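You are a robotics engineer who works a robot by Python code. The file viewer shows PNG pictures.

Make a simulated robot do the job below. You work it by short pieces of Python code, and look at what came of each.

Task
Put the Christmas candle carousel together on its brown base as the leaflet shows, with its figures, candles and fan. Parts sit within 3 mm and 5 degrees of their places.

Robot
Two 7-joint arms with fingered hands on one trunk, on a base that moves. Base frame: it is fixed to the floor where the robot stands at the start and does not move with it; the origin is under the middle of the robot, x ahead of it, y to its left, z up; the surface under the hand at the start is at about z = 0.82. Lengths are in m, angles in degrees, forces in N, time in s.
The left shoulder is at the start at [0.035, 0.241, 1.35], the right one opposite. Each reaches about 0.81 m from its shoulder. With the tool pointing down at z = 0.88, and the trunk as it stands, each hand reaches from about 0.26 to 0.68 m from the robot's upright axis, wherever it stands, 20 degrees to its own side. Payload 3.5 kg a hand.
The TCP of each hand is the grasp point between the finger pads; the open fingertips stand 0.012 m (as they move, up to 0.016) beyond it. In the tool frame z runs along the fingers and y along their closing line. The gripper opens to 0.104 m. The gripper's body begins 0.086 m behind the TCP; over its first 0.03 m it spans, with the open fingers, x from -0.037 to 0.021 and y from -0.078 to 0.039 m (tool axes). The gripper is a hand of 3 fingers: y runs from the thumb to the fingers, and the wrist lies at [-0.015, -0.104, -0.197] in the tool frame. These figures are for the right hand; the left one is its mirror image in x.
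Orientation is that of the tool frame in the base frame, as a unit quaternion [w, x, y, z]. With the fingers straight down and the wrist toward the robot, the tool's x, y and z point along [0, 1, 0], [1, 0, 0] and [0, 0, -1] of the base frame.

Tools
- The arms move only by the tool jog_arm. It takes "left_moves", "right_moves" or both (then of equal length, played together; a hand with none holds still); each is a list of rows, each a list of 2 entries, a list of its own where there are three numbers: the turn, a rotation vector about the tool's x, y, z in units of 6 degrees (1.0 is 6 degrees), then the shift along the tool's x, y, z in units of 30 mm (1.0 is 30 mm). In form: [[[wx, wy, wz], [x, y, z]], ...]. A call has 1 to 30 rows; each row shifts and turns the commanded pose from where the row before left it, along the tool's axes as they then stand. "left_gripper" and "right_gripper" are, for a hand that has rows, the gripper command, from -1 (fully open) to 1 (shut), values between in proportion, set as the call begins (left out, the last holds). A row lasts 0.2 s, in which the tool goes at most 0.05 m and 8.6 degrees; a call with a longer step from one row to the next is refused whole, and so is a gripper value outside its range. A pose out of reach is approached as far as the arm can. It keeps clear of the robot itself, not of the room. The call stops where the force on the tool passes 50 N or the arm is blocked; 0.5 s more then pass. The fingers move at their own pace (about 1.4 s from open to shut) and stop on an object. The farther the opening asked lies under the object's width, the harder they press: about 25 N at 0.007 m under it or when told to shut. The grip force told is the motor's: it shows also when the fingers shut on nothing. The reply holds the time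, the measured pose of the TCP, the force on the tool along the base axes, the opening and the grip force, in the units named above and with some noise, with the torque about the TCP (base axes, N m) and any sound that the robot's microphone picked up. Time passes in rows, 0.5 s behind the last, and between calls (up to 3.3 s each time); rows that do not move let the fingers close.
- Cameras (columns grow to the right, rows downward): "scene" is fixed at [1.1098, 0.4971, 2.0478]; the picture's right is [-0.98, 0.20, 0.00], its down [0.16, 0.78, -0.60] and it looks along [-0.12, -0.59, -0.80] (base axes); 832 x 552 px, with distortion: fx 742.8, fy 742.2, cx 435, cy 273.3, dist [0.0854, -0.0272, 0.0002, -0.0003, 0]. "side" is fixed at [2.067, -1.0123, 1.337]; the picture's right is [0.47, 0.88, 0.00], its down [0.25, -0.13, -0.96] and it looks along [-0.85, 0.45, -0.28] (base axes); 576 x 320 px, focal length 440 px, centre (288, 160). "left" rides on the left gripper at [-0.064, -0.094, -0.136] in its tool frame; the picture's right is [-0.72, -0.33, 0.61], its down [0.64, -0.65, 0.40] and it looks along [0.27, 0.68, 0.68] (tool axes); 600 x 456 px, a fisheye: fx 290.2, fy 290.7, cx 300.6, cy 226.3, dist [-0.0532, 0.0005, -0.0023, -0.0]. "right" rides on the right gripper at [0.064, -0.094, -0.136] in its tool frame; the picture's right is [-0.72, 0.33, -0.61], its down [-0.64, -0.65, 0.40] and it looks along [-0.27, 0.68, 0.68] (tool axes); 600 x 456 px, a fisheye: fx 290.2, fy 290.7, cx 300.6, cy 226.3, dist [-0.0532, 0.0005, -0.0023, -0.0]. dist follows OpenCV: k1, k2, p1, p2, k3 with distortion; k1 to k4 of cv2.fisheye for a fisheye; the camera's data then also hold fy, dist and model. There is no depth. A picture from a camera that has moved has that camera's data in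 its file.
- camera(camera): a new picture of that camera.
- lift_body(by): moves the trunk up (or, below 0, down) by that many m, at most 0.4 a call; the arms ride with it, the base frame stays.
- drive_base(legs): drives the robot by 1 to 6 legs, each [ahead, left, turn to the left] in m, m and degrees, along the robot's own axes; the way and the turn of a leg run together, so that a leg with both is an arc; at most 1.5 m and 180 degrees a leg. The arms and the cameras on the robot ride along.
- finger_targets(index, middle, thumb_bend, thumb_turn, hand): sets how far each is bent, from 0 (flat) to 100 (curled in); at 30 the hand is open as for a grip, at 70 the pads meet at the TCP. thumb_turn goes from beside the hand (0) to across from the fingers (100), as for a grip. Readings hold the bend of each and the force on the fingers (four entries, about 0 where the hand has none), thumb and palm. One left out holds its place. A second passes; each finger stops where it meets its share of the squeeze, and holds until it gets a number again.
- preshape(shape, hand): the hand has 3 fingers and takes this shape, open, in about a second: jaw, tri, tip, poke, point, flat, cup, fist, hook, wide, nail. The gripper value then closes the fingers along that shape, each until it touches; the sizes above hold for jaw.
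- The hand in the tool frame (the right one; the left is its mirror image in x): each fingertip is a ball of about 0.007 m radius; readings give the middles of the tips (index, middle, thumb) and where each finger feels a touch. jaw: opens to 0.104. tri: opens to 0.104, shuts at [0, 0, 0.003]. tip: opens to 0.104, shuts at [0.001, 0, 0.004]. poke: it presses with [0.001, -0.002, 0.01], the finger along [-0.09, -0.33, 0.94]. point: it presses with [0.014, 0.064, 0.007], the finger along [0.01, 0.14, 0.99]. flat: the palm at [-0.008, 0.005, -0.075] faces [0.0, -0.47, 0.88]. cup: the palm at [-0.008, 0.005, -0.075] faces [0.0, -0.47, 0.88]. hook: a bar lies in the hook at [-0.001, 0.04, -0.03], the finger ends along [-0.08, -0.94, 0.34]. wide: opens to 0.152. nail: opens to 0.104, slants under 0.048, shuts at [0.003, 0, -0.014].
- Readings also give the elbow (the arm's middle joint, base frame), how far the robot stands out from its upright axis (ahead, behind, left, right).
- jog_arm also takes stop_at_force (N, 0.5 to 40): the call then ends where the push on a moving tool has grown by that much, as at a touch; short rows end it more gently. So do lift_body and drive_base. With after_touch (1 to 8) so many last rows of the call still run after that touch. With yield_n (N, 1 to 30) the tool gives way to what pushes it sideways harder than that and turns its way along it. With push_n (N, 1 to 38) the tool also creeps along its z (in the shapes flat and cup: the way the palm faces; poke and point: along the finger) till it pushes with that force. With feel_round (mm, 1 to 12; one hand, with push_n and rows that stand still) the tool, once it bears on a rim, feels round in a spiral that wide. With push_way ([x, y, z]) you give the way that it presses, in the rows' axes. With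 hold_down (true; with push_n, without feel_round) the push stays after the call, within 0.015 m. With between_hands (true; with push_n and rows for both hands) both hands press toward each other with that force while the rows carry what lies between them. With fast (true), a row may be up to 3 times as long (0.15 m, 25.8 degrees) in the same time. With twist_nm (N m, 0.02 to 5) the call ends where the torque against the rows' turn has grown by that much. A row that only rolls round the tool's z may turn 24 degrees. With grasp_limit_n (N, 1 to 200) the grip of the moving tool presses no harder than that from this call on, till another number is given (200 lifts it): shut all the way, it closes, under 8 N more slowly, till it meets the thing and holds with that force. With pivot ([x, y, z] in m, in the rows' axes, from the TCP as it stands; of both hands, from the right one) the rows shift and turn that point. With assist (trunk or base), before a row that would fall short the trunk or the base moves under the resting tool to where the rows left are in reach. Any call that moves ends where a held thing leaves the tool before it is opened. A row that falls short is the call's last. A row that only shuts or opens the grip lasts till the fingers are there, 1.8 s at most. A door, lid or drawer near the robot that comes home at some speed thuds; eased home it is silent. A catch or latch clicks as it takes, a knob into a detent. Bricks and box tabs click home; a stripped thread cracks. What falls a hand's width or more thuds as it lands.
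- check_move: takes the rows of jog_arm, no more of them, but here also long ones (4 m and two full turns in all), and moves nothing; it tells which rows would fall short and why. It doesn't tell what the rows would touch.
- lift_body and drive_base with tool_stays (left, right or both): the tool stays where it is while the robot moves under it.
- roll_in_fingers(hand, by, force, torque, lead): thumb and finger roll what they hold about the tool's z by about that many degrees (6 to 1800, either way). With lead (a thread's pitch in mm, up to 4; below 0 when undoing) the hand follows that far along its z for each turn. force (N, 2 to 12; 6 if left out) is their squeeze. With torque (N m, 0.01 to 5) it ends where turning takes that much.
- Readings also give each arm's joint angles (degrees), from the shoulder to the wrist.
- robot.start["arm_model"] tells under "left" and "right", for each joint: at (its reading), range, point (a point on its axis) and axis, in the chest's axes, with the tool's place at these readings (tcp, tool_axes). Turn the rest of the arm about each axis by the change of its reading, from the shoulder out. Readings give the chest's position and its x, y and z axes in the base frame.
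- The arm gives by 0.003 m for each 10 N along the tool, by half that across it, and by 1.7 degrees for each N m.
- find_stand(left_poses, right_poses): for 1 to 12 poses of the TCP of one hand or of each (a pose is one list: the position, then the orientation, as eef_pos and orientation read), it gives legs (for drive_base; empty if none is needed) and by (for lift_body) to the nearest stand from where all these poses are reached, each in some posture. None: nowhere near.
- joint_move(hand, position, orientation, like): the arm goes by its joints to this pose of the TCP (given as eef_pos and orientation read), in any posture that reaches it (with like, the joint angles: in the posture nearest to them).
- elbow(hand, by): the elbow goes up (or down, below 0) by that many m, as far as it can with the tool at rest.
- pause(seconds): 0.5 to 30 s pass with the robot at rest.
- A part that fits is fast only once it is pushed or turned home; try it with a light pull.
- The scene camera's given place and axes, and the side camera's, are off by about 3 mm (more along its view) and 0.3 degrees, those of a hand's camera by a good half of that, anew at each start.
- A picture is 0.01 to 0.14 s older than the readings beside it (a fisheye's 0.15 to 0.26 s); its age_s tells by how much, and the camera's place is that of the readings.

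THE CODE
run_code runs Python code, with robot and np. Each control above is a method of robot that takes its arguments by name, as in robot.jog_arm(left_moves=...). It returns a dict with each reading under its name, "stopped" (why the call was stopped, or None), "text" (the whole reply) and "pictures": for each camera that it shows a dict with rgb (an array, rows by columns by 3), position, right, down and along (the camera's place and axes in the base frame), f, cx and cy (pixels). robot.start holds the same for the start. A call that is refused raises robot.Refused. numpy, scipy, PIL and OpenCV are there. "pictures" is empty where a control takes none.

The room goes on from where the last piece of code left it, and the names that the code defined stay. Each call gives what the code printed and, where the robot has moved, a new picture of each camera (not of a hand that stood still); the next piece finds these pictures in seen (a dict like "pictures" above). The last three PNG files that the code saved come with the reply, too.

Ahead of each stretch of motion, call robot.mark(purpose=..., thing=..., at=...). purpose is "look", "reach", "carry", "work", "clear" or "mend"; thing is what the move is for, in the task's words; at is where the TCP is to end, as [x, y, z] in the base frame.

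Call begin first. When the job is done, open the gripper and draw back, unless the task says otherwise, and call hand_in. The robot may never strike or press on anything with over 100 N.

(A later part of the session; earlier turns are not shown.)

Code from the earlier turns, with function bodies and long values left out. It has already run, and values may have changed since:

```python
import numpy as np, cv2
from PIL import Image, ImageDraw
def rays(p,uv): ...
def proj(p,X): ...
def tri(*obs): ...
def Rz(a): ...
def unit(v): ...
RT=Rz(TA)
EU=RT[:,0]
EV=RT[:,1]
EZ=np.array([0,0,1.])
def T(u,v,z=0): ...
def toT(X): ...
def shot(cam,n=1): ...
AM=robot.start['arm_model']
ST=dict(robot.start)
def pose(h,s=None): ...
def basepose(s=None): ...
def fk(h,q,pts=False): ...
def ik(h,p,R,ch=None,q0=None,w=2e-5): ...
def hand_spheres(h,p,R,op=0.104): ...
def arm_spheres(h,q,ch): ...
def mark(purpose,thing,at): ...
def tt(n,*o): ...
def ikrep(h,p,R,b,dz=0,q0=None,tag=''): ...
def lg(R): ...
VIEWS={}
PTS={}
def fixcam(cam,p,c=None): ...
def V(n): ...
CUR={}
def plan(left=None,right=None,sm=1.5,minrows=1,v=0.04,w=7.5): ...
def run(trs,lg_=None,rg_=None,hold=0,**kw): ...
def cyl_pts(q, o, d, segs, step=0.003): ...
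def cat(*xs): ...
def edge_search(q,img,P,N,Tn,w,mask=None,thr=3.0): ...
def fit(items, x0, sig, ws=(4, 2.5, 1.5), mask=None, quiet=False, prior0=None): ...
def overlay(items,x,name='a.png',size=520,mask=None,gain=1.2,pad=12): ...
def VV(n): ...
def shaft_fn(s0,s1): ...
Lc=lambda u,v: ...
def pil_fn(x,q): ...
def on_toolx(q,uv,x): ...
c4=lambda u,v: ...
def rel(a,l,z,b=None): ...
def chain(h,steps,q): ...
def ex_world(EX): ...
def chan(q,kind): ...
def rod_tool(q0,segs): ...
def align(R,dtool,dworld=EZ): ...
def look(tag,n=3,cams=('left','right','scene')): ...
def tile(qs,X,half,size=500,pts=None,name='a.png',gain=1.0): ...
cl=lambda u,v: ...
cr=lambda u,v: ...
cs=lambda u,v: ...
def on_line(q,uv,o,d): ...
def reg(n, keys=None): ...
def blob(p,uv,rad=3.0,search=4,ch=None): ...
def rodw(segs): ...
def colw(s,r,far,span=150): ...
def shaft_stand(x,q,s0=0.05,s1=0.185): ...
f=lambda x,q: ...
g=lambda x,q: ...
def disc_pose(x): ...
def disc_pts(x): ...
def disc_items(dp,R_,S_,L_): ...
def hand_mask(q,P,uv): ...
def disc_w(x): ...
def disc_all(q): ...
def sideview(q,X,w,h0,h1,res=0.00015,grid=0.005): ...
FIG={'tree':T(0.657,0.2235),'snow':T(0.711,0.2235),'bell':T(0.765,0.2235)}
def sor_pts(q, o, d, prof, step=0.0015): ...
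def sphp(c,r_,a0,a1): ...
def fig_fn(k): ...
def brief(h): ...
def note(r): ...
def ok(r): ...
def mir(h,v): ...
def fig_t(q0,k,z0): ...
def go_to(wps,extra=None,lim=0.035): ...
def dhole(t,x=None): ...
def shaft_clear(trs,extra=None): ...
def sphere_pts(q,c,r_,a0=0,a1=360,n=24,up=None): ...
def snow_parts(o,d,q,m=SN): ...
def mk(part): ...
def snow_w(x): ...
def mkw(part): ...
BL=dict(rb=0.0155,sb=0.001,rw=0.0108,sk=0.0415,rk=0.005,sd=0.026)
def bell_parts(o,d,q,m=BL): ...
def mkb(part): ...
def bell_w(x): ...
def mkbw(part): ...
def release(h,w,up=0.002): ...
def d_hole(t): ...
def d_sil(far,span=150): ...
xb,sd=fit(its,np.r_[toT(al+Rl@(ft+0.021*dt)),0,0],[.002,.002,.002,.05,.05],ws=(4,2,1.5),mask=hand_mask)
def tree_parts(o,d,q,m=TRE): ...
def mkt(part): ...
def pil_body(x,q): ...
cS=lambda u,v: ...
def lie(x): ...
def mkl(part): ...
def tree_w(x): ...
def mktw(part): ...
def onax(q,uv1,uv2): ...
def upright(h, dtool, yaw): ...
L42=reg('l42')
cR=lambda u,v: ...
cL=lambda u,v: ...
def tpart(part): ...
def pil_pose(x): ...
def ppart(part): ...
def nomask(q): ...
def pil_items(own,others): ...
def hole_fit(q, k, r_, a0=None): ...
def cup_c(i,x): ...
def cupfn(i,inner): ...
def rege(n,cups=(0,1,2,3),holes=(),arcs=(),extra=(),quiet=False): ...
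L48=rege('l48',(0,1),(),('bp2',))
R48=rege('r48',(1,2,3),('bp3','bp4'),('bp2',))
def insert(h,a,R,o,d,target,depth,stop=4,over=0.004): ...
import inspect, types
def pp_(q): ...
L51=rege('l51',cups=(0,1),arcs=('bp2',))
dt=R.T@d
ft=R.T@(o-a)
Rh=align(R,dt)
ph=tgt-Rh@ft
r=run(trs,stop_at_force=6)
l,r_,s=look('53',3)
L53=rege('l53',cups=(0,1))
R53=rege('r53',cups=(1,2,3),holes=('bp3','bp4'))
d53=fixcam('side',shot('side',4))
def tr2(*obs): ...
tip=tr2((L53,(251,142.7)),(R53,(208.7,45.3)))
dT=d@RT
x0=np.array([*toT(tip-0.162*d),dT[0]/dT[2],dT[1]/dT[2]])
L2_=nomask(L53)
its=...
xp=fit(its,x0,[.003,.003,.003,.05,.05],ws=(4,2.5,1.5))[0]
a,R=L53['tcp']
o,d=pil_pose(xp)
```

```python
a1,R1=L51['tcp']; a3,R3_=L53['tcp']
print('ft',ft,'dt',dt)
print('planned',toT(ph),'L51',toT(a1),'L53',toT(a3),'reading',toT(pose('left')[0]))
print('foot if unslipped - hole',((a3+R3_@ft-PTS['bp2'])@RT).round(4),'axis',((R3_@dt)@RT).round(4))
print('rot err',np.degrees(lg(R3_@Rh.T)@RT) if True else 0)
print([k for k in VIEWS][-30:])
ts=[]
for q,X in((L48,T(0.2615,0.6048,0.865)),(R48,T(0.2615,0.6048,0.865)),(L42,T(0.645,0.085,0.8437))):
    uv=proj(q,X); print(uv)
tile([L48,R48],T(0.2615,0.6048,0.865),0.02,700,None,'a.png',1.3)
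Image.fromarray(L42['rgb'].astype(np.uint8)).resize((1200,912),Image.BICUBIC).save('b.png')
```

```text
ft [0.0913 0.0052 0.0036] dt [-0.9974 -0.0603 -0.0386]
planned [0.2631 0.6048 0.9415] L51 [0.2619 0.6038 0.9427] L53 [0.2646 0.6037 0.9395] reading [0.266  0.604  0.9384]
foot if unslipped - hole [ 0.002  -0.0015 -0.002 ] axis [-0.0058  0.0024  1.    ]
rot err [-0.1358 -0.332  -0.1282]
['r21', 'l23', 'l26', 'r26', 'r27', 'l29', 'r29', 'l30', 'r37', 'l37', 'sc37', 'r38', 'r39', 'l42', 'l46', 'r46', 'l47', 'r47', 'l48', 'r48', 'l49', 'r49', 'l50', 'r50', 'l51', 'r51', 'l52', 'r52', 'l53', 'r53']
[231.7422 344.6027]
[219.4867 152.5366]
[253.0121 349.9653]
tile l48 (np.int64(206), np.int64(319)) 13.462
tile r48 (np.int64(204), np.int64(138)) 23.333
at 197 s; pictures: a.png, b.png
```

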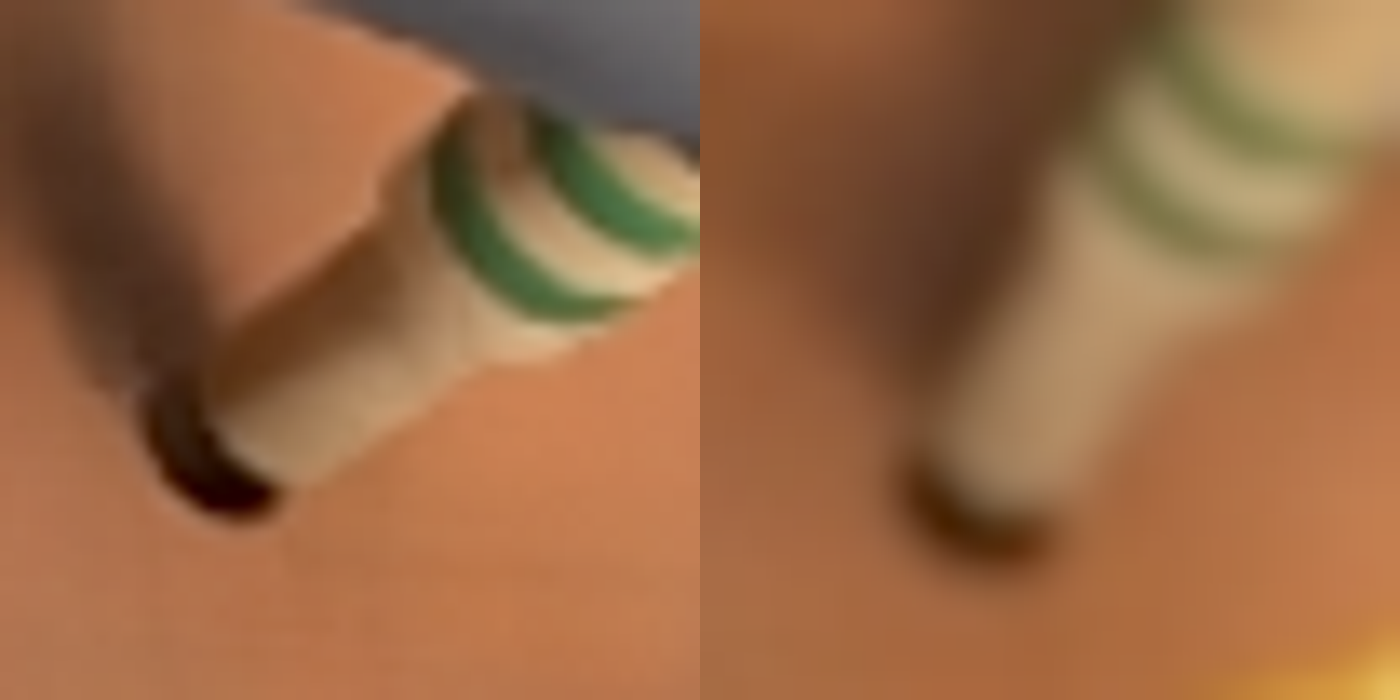

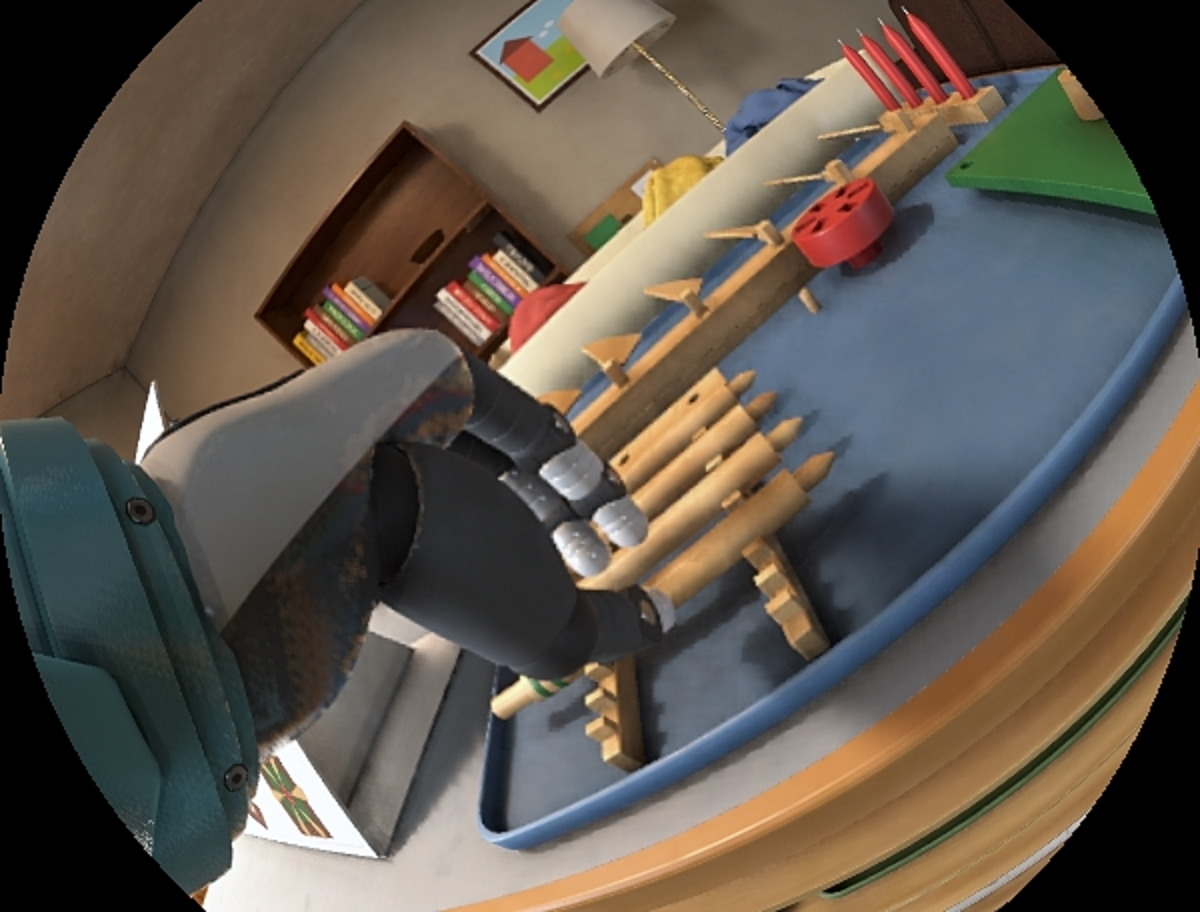

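```python
print(xb if 'xb' in globals() else None, BL, FIG)
print(AM['left'] if isinstance(AM,dict) else AM)
print(hand_spheres('left',np.zeros(3),np.eye(3),0.0))
bt=tr2((L53,(108+300/1.433,126+372/1.433)),(R53,(141+(692-450)/2.557,25+367/2.557)))
a,R=L53['tcp']
for dy in(0,10,20):
    R2=Rz(dy)@R; ld=unit(R2@np.array([0,0.12,-1.0])*[1,1,0]); H=0.103
    p2=PTS['bp2']+H*EZ+ld*H*np.tan(np.radians(7))-R2@np.array([0,0.011,-0.065])
    print(dy,toT(p2),toT(p2+R2@np.array([0,-0.035,-0.06]))); ikrep('left',p2,R2,basepose(),-0.07,np.array(ST['left_joint angles']))
```

```text
[ 0.2202  0.5691  0.888  -0.003   0.0094] {'rb': np.float64(0.014397257995078376), 'sb': np.float64(0.00013269768424771516), 'rw': np.float64(0.010634421150596764), 'sk': np.float64(0.04004405510924372), 'rk': np.float64(0.0046662212497286725), 'sd': np.float64(0.02499236845899933)} {'tree': array([ 0.7859, -0.5416,  0.    ]), 'snow': array([ 0.823 , -0.5809,  0.    ]), 'bell': array([ 0.86  , -0.6202,  0.    ])}
{'at': [-7.27, 4.34, -25.7, 142.28, -15.69, -97.33, 19.09], 'range': [[-66.0, 170.0], [-23.0, 147.0], [-147.0, 147.0], [2.0, 144.0], [-164.0, 164.0], [-115.0, 115.0], [-172.0, 172.0]], 'point': [[0.02, 0.1735, 0.0], [0.02, 0.2405, 0.0], [0.0086, 0.2474, -0.0895], [0.0075, 0.2509, -0.3025], [0.0829, 0.2136, -0.2615], [0.2048, 0.1521, -0.1304], [0.2397, 0.1521, -0.1729]], 'axis': [[0.0, -1.0, 0.0], [0.992, 0.0, -0.1265], [0.1261, -0.0758, 0.9891], [-0.4387, -0.8985, -0.0129], [-0.644, 0.3244, -0.6928], [-0.2529, -0.945, -0.2074], [-0.6339, -0.0001, 0.7734]], 'slides': [False, False, False, False, False, False, False], 'tcp': [0.3173, 0.1371, -0.3232], 'tool_axes': [[-0.0001, 1.0, 0.0], [0.9992, 0.0001, 0.0408], [0.0408, 0.0001, -0.9992]]}
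[(array([-0.006,  0.007,  0.003]), 0.008), (array([0.011, 0.007, 0.003]), 0.008), (array([ 0.   , -0.007,  0.002]), 0.008), (array([-0.008 ,  0.0342, -0.025 ]), 0.011), (array([ 0.014 ,  0.0342, -0.025 ]), 0.011), (array([ 0.    , -0.0262, -0.025 ]), 0.012), (array([-0.01 ,  0.045, -0.055]), 0.014), (array([ 0.016,  0.045, -0.055]), 0.014), (array([ 0.   , -0.045, -0.06 ]), 0.02), (array([ 0.005,  0.01 , -0.095]), 0.03), (array([ 0.008, -0.045, -0.11 ]), 0.033), (array([ 0.012, -0.07 , -0.15 ]), 0.042), (array([ 0.015, -0.104, -0.197]), 0.05), (array([-0.064, -0.094, -0.136]), 0.02)]
tri [0.2176 0.5687 0.9099] miss mm [0.7, 0.7]
0 [0.2762 0.5532 0.9514] [0.2194 0.593  0.9554]
 left err 0.0000 [ 14  -1 -28  77  13  -1  83] margin 22(j2)
10 [0.285  0.5563 0.9514] [0.2221 0.5856 0.9554]
 left err 0.0000 [  9 -15 -15  76   4   0  75] margin 8(j2)
20 [0.293  0.5609 0.9514] [0.2261 0.5788 0.9554]
 left err 0.0001 [  8 -23 -10  73  46   8  24] margin 0(j2)
at 197 s; pictures: none, as the robot has not moved
```

```python
a,R=L53['tcp']; ld=unit(R@np.array([0,0.12,-1.0])*[1,1,0]); H=0.097
p2=PTS['bp2']+H*EZ+ld*H*np.tan(np.radians(7))-R@np.array([0,0.011,-0.065]); print(toT(p2))
mark('mend','pillar',p2); CUR['left']=(a,R)
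trs=plan(left=[(a+0.8*(p2-a),R,0.006),(p2,R,0.003)],w=2,sm=1)
r=run(trs,hold=2,stop_at_force=4); brief('left')
l,r_,s=look('54',3); d54=fixcam('side',shot('side',3)); d54['name']='d54'
L54=rege('l54',cups=(1,)); R54=rege('r54',cups=(1,2,3),holes=('bp3','bp4'))
tile([L54,R54,s,d54],PTS['bp2']+[0,0,0.08],0.1,450,None,'a.png',1.3)
```

```text
[0.2764 0.5525 0.9454]
left miss mm [-0.4  1.3 -0.3] deg [ 0.1  0.  -0. ]
left w 0.0 g 0.0 ff [0.0, 0.0, 0.0, 0.1, 0.0, 0.1] tips [[-0.0068, 0.0052, 0.0014], [0.0109, 0.0072, 0.0025], [0.0004, -0.0029, 0.0024]] touch None F [-0.3  0.5 -0.1]
rege l54 [ 1.6  1.2 -0.1] [ 0.01 -0.01  0.01] ['6/24']
rege r54 [-0.   0.1 -1.4] [ 0.02 -0.01  0.12] ['17/24', '19/24', '19/24', '12/20', '4/20']
tile l54 (np.int64(65), np.int64(100)) 1.38
tile r54 (np.int64(162), np.int64(36)) 2.711
tile s54 (np.int64(501), np.int64(359)) 3.516
tile d54 (np.int64(342), np.int64(115)) 8.333
at 200 s; pictures: scene, left, side, a.png
```

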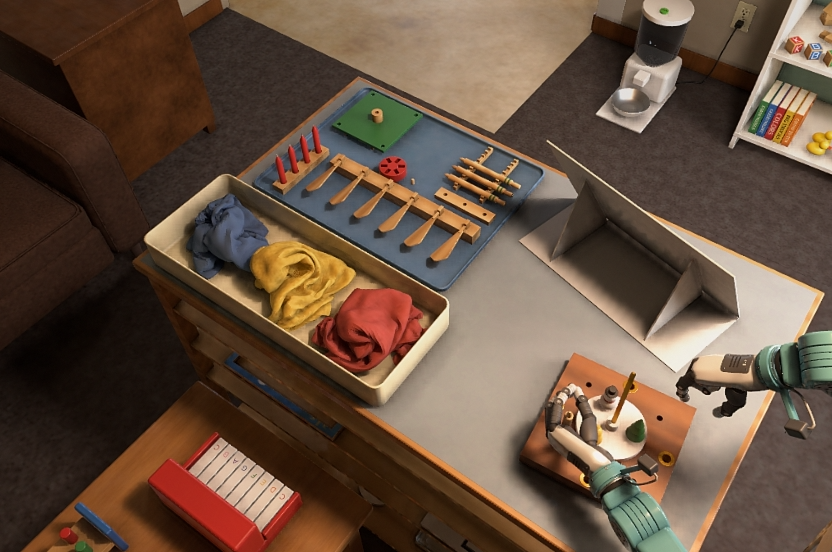

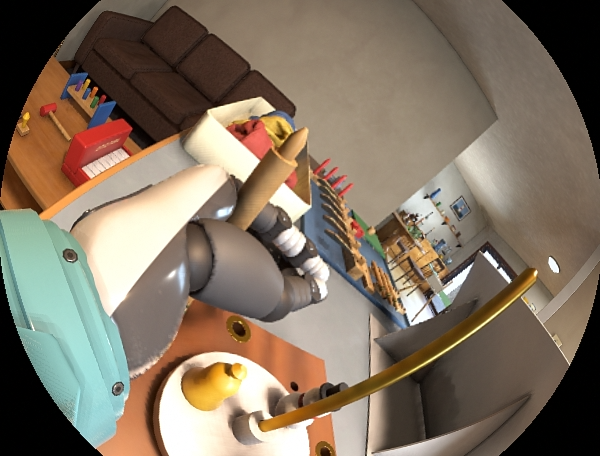

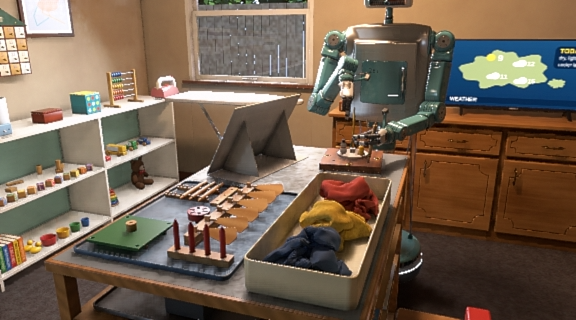

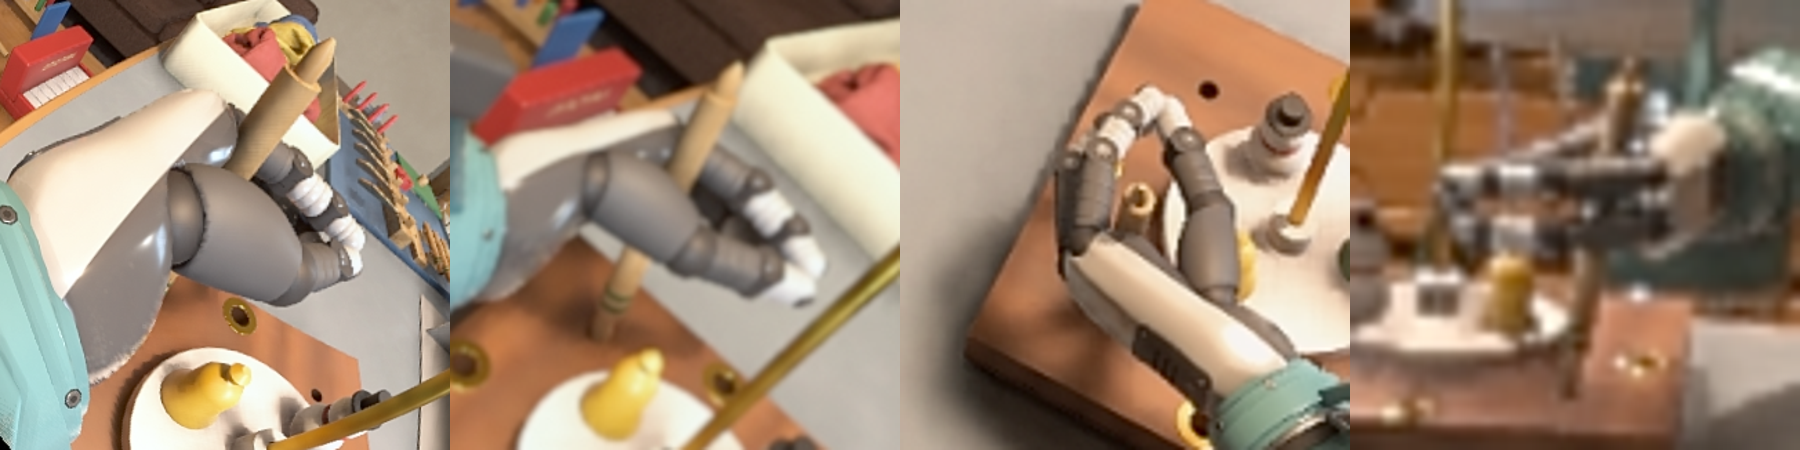

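```python
L54=V('l54') if False else L54
tip=tr2((L54,(65+330/1.38,100+39/1.38)),(R54,(162+(741-450)/2.711,36+62/2.711)))
d=unit(tip-PTS['bp2']); print(toT(tip),np.linalg.norm(tip-PTS['bp2']),d@RT)
dT=d@RT; x0=np.array([*toT(tip-0.162*d),dT[0]/dT[2],dT[1]/dT[2]]); print(x0)
L2_=nomask(L54)
its=[(L2_,'col',ppart('pin')),(L2_,'col',lambda x,q:cyl_pts(q,*pil_pose(x),[(0.125,0.143,.007,.007)],0.002)),(R54,'col',ppart('ten')),(R54,'col',ppart('low')),(R54,'GR',ppart('rings')),(R54,'col',ppart('pin')),(R54,'col',ppart('up'))]
xp=fit(its,x0,[.001,.001,.003,.05,.05],ws=(4,2.5,1.5))[0]; print(xp,xp[:3]-toT(PTS['bp2']),np.degrees(np.hypot(*xp[3:])))
tile([L54,R54,s,d54],PTS['bp2']+0.08*d,0.1,450,pp_,'a.png',1.3)
tile([R54],PTS['bp2']+0.01*d,0.025,600,None,'b.png',1.3)
a,R=L54['tcp']; o,d=pil_pose(xp); print(toT(a),toT(pose('left')[0]))
for s_ in(0,.05,.09,.11,.13,.1465,.162): print(s_,(R.T@(o+s_*d-a)).round(4),toT(o+s_*d))
```

```text
tri [0.2624 0.6262 1.0073] miss mm [0.7, 0.7]
[0.2624 0.6262 1.0073] 0.15876723564923387 [-0.0027  0.1348  0.9909]
[ 0.2629  0.6043  0.8468 -0.0027  0.136 ]
fit ['10/18 0.52', '18/18 0.27', '19/20 0.24', '17/30 0.33', '15/24 0.20', '13/18 0.37', '33/38 0.21']
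[ 0.2664  0.6034  0.8446 -0.0321  0.1399] [ 0.0036 -0.0014 -0.0054] 8.225533008063714
tile l54 (np.int64(47), np.int64(87)) 1.364
tile r54 (np.int64(156), np.int64(31)) 2.744
tile s54 (np.int64(497), np.int64(363)) 3.462
tile d54 (np.int64(345), np.int64(115)) 8.333
tile r54 (np.int64(200), np.int64(135)) 16.667
[0.2776 0.5549 0.945 ] [0.2761 0.5538 0.9451]
0 [ 0.1014  0.0159 -0.0452] [0.2664 0.6034 0.8446]
0.05 [ 0.0522  0.0146 -0.0538] [0.2648 0.6103 0.8941]
0.09 [ 0.0128  0.0135 -0.0608] [0.2636 0.6158 0.9337]
0.11 [-0.0069  0.013  -0.0643] [0.2629 0.6186 0.9535]
0.13 [-0.0266  0.0125 -0.0678] [0.2623 0.6214 0.9733]
0.1465 [-0.0428  0.012  -0.0706] [0.2618 0.6237 0.9896]
0.162 [-0.0581  0.0116 -0.0733] [0.2613 0.6258 1.0049]
at 200 s; pictures: a.png, b.png
```

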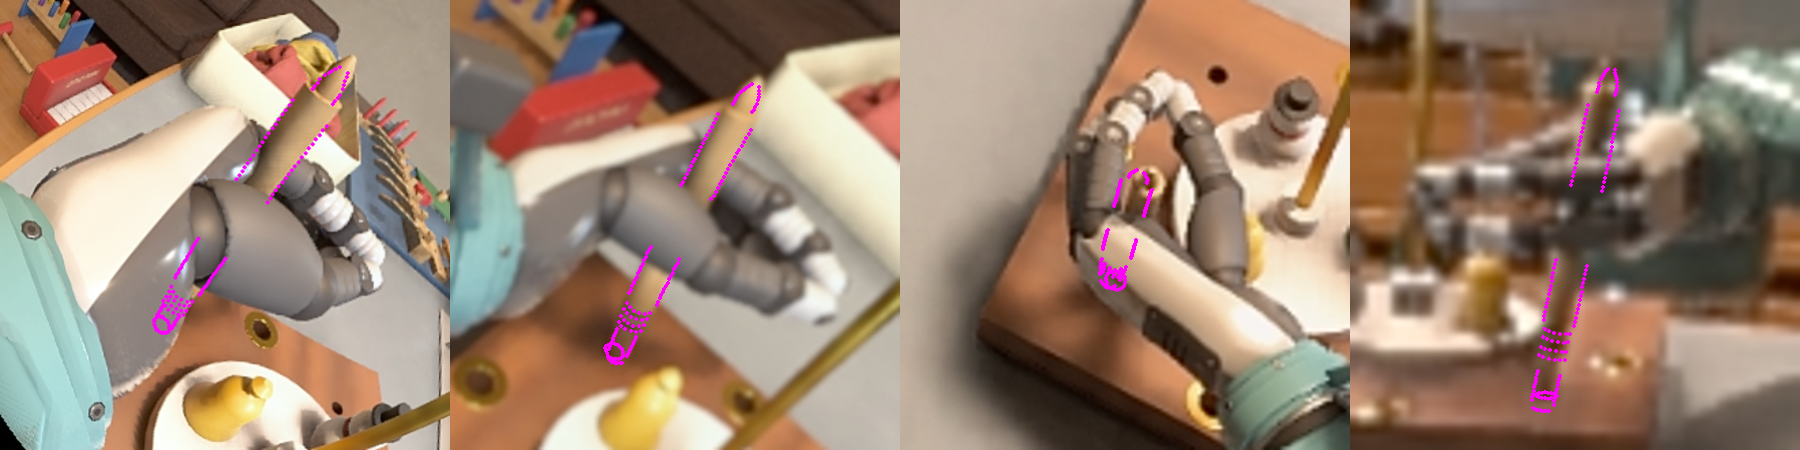

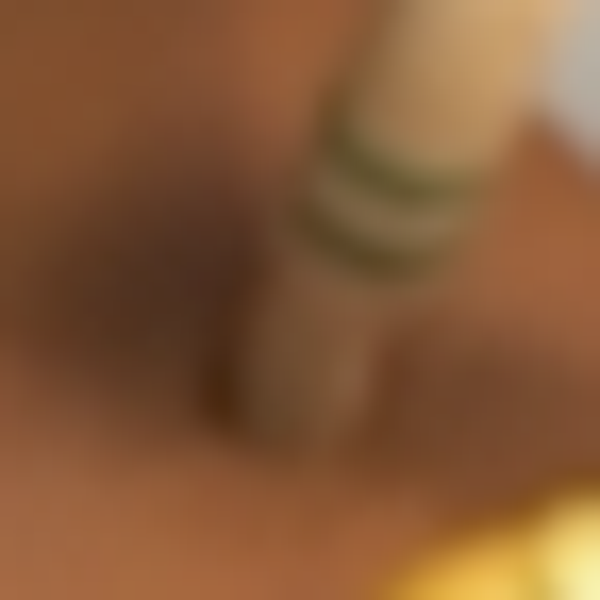

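```python
a,R=L54['tcp']; p2=a-0.012*EV+0.0003*EU
mark('mend','pillar',p2); CUR['left']=(a,R)
trs=plan(left=[(p2,R,0.0016)],w=2,sm=1)
r=run(trs,hold=3,stop_at_force=3); brief('left'); print(r.get('sound'),[k for k in r if 'sound' in k or 'hear' in k])
l,r_,s=look('55',3); d55=fixcam('side',shot('side',3)); d55['name']='d55'
L55=rege('l55',cups=(0,)); R55=rege('r55',cups=(1,2,3),holes=('bp3','bp4'))
tile([L55,R55,s,d55],PTS['bp2']+[0,0,0.08],0.1,450,None,'a.png',1.3)
```

```text
left miss mm [-1.8 -1.4 -0. ] deg [ 0.   0.  -0.1]
left w 0.0 g 0.1 ff [0.0, 0.0, 0.0, 0.0, 0.1, 0.1] tips [[-0.0068, 0.0052, 0.0014], [0.0109, 0.0072, 0.0025], [0.0004, -0.0029, 0.0024]] touch None F [-0.1 -0.3 -0.1]
None []
rege l55 [0. 0. 0.] [0. 0. 0.] ['0/24']
rege r55 [ 0.1  0.2 -1.5] [ 0.03 -0.02  0.1 ] ['17/24', '19/24', '18/24', '12/20', '5/20']
tile l55 (np.int64(46), np.int64(81)) 1.364
tile r55 (np.int64(162), np.int64(36)) 2.711
tile s55 (np.int64(501), np.int64(359)) 3.516
tile d55 (np.int64(342), np.int64(115)) 8.333
at 202 s; pictures: scene, left, side, a.png
```

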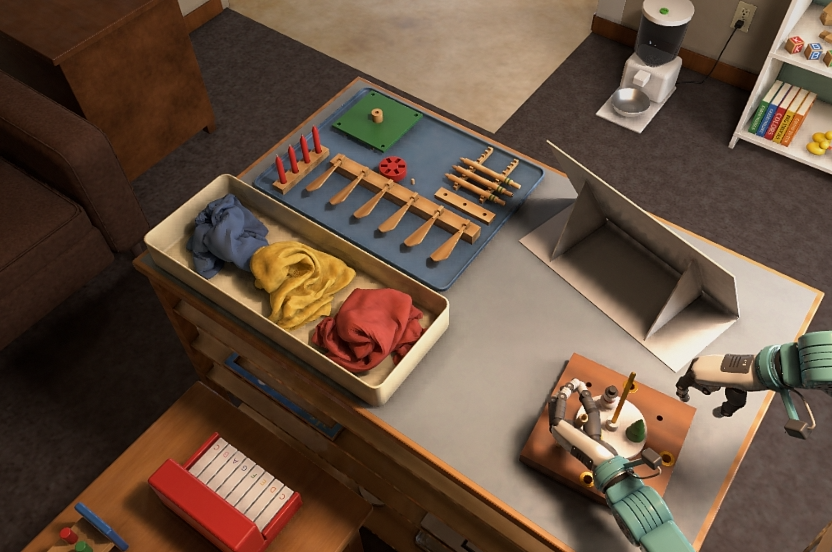

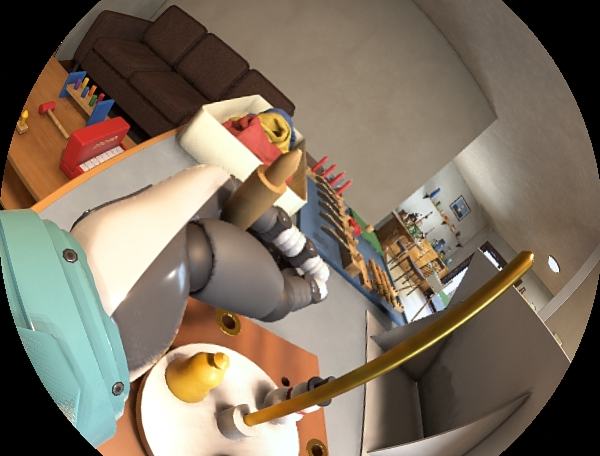

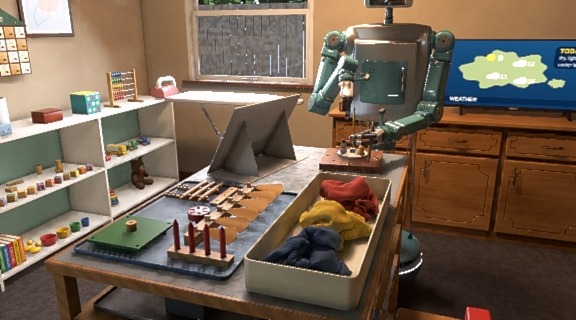

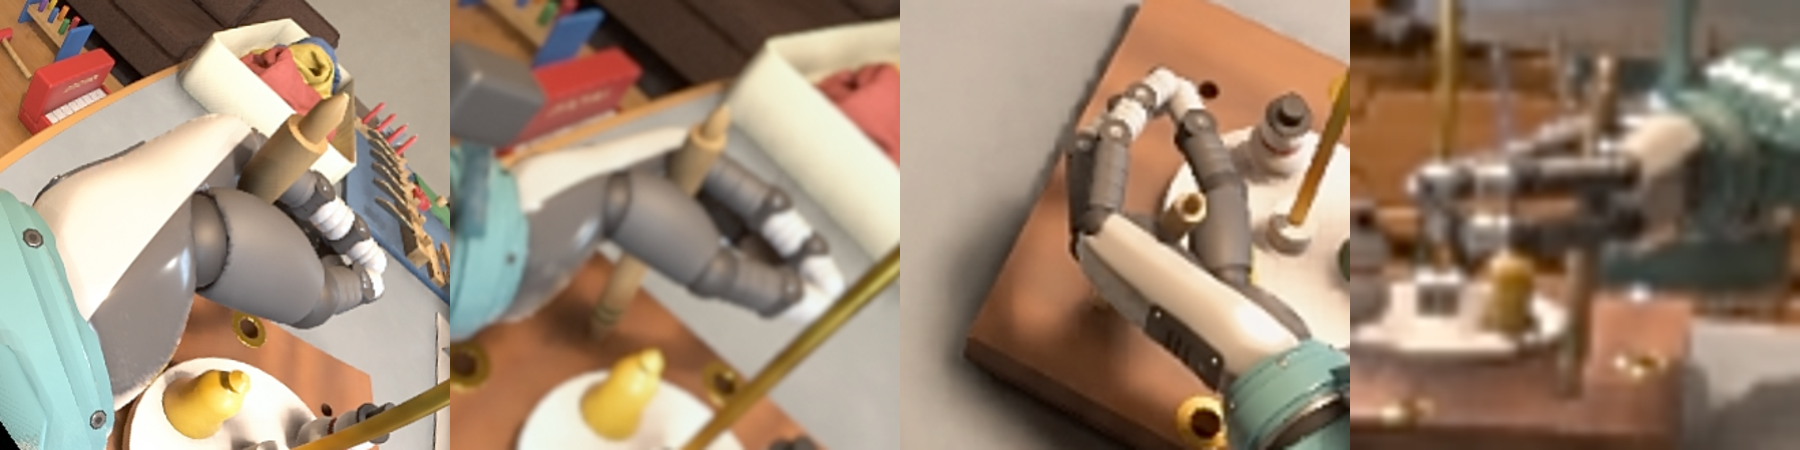

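```python
s55=s
tip=tr2((L55,(46+347/1.364,81+96/1.364)),(R55,(162+(726-450)/2.711,36+103/2.711)),(s55,(501+(1189-900)/3.516,359+200/3.516)))
d=unit(tip-PTS['bp2']); print(toT(tip),np.linalg.norm(tip-PTS['bp2']),d@RT)
dT=d@RT; x0=np.array([*toT(tip-0.162*d),dT[0]/dT[2],dT[1]/dT[2]]); print(x0); xp=x0
tile([L55,R55,s55,d55],PTS['bp2']+0.08*d,0.1,450,pp_,'a.png',1.3)
tile([R55,s55],PTS['bp2']+0.01*d,0.025,600,None,'b.png',1.6)
a,R=L55['tcp']; o,d=pil_pose(xp); print(toT(a),toT(pose('left')[0]))
for s_ in(0,.05,.09,.11,.13,.1465,.162): print(s_,(R.T@(o+s_*d-a)).round(4),toT(o+s_*d))
```

```text
tri [0.2371 0.6126 1.0021] miss mm [2.1, 0.6, 2.5]
[0.2371 0.6126 1.0021] 0.15446008883411372 [-0.167   0.0506  0.9847]
[ 0.2641  0.6044  0.8425 -0.1696  0.0514]
tile l55 (np.int64(21), np.int64(81)) 1.286
tile r55 (np.int64(150), np.int64(36)) 2.647
tile s55 (np.int64(506), np.int64(364)) 3.462
tile d55 (np.int64(344), np.int64(114)) 8.333
tile r55 (np.int64(200), np.int64(136)) 16.667
tile s55 (np.int64(545), np.int64(427)) 20.0
[0.2762 0.5415 0.9445] [0.2762 0.5415 0.945 ]
0 [ 0.103   0.0213 -0.0585] [0.2641 0.6044 0.8425]
0.05 [ 0.0545  0.012  -0.0661] [0.2558 0.6069 0.8918]
0.09 [ 0.0156  0.0046 -0.0721] [0.2491 0.609  0.9312]
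0.11 [-0.0038  0.0009 -0.0751] [0.2458 0.61   0.9508]
0.13 [-0.0232 -0.0029 -0.0781] [0.2424 0.611  0.9705]
0.1465 [-0.0392 -0.0059 -0.0806] [0.2397 0.6118 0.9868]
0.162 [-0.0543 -0.0088 -0.0829] [0.2371 0.6126 1.0021]
at 202 s; pictures: a.png, b.png
```

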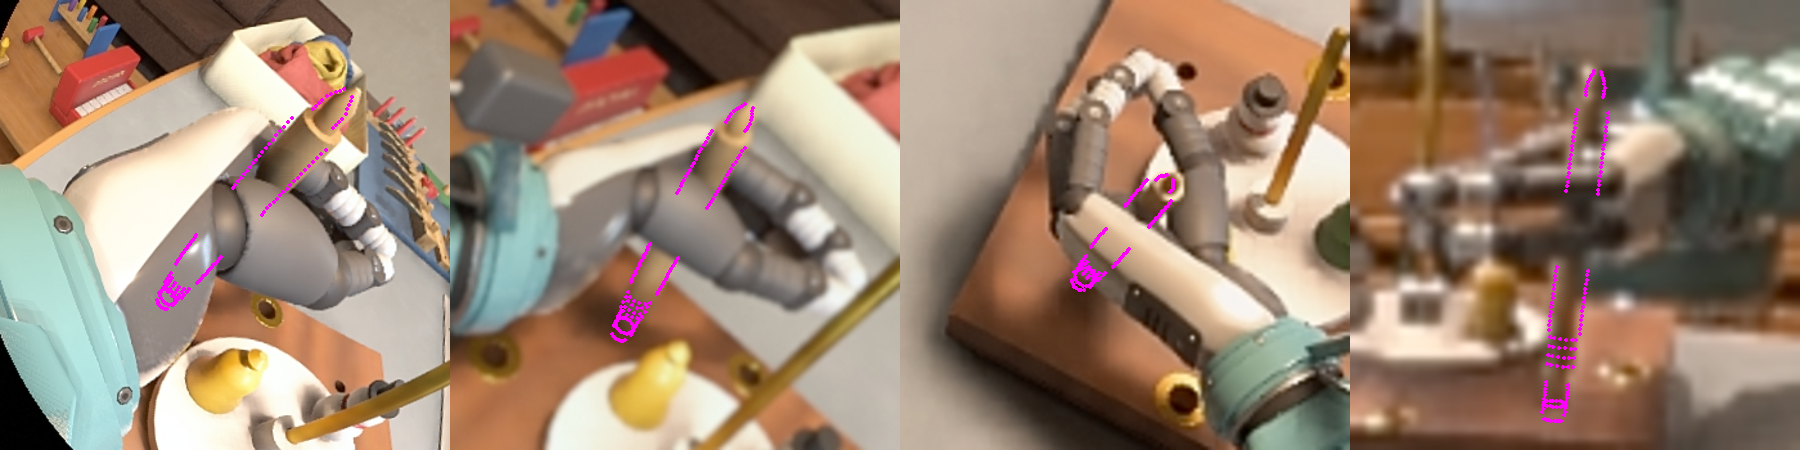

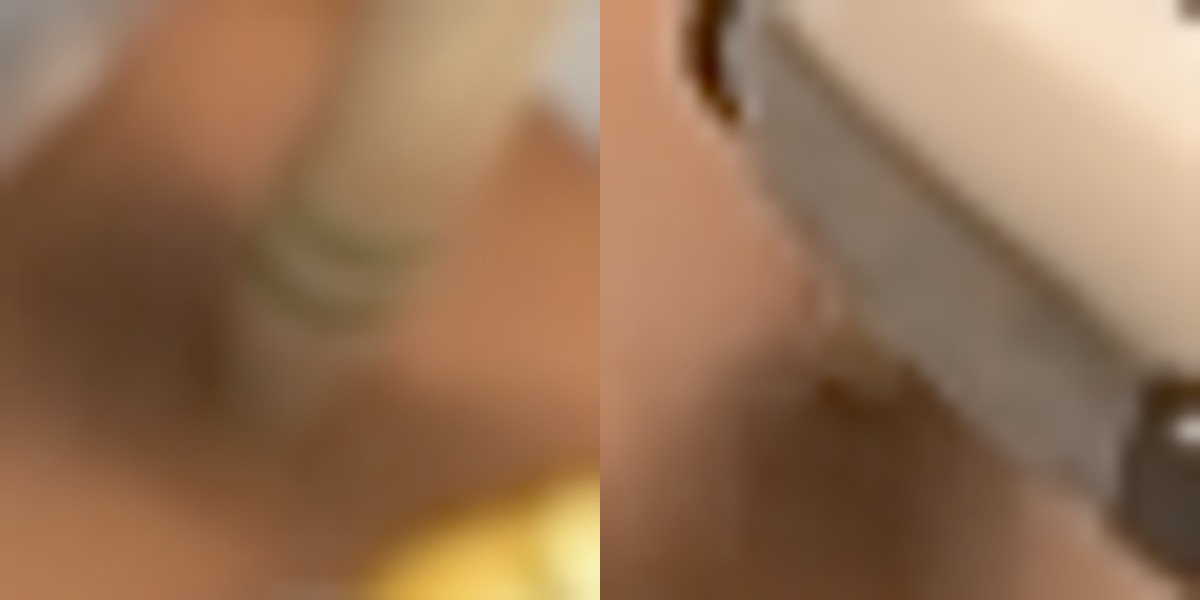

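```python
s55=fixcam('scene',shot('scene',6)); s55['name']='s55'
a,R=L55['tcp']
def toolview(q,a,R,x,yr=(-0.07,0.07),zr=(-0.12,0.02),sc=5000,gain=1.3):
    ys=np.arange(yr[1],yr[0],-1/sc); zs=np.arange(zr[1],zr[0],-1/sc); Y,Z=np.meshgrid(ys,zs)
    X=a+np.stack([np.full(Y.shape,x),Y,Z],-1).reshape(-1,3)@R.T; uv=proj(q,X).reshape(*Y.shape,2).astype(np.float32)
    import cv2
    im=cv2.remap(np.clip(q['rgb']*gain,0,255).astype(np.uint8),uv[...,0],uv[...,1],cv2.INTER_CUBIC)
    for y in np.arange(-0.06,0.061,0.01):
        for z in np.arange(-0.11,0.011,0.01): cv2.circle(im,(int((yr[1]-y)*sc),int((zr[1]-z)*sc)),2 if abs(y)>1e-6 and abs(z)>1e-6 else 3,(0,255,255) if abs(y)>1e-6 and abs(z)>1e-6 else (255,0,0),-1)
    return im
import cv2
ims_=[]
for x in(0.0,-0.012):
    im=toolview(s55,a,R,x); o,d=pil_pose(xp); ot=R.T@(o-a); dt_=R.T@d; c=ot+dt_*(x-ot[0])/dt_[0]
    cv2.circle(im,(int((0.07-c[1])*5000),int((0.02-c[2])*5000)),35,(255,0,255),1); hc=R.T@(PTS['bp2']-a); cv2.circle(im,(int((0.07-hc[1])*5000),int((0.02-hc[2])*5000)),35,(0,255,0),1); ims_.append(im)
Image.fromarray(np.hstack(ims_)).save('a.png')
```

```text
at 202 s; pictures: a.png
```

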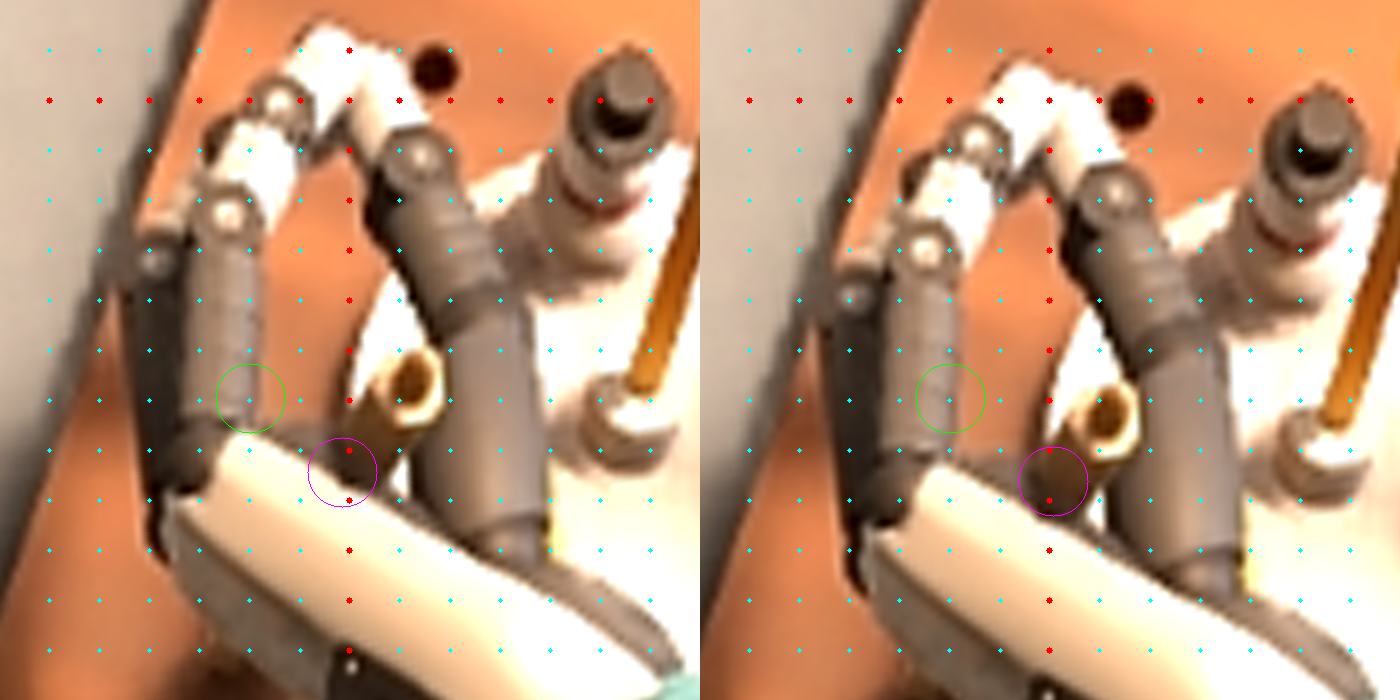

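```python
a,R=L55['tcp']; hc=R.T@(PTS['bp2']-a); dlt=R@np.array([0,hc[1]+0.0035,hc[2]+0.0755]); dlt[2]=0; p2=a+dlt; print(dlt@RT)
mark('mend','pillar',p2); CUR['left']=(a,R)
trs=plan(left=[(a+0.5*dlt,R,0.004),(p2,R,0.0017)],w=2,sm=1)
r=run(trs,hold=3,stop_at_force=3); brief('left')
l,r_,s=look('56',3); d56=fixcam('side',shot('side',3)); d56['name']='d56'; s56=s
L56=rege('l56',cups=(0,)); R56=rege('r56',cups=(1,2,3),holes=('bp3','bp4'))
tile([L56,R56,s,d56],PTS['bp2']+[0,0,0.08],0.1,450,None,'a.png',1.3)
```

```text
[ 0.0278 -0.0045  0.    ]
left miss mm [-1.1  0.3  1.2] deg [-0.  -0.3  0.6]
STOPPED stopped in row 16 (left hand): the force on the tool changed by as much as was asked; the 
left w 0.0 g 6.3 ff [0.0, 0.0, 0.1, 0.0, 7.1, 6.1] tips [[-0.0071, 0.0079, 0.0021], [0.0105, 0.0077, 0.002], [0.0006, 0.001, 0.0029]] touch [None, None, [-0.0099, -0.0101, -0.0768]] F [-2.4 -0.2 -0.2]
rege l56 [-0.3 -0.3  0. ] [ 0.   -0.01 -0.  ] ['16/24']
rege r56 [ 0.2  0.2 -1.6] [ 0.03 -0.02  0.1 ] ['17/24', '20/24', '18/24', '12/20', '5/20']
tile l56 (np.int64(1), np.int64(83)) 1.21
tile r56 (np.int64(162), np.int64(36)) 2.711
tile s56 (np.int64(501), np.int64(359)) 3.516
tile d56 (np.int64(342), np.int64(115)) 8.333
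at 207 s; pictures: scene, left, side, a.png
```

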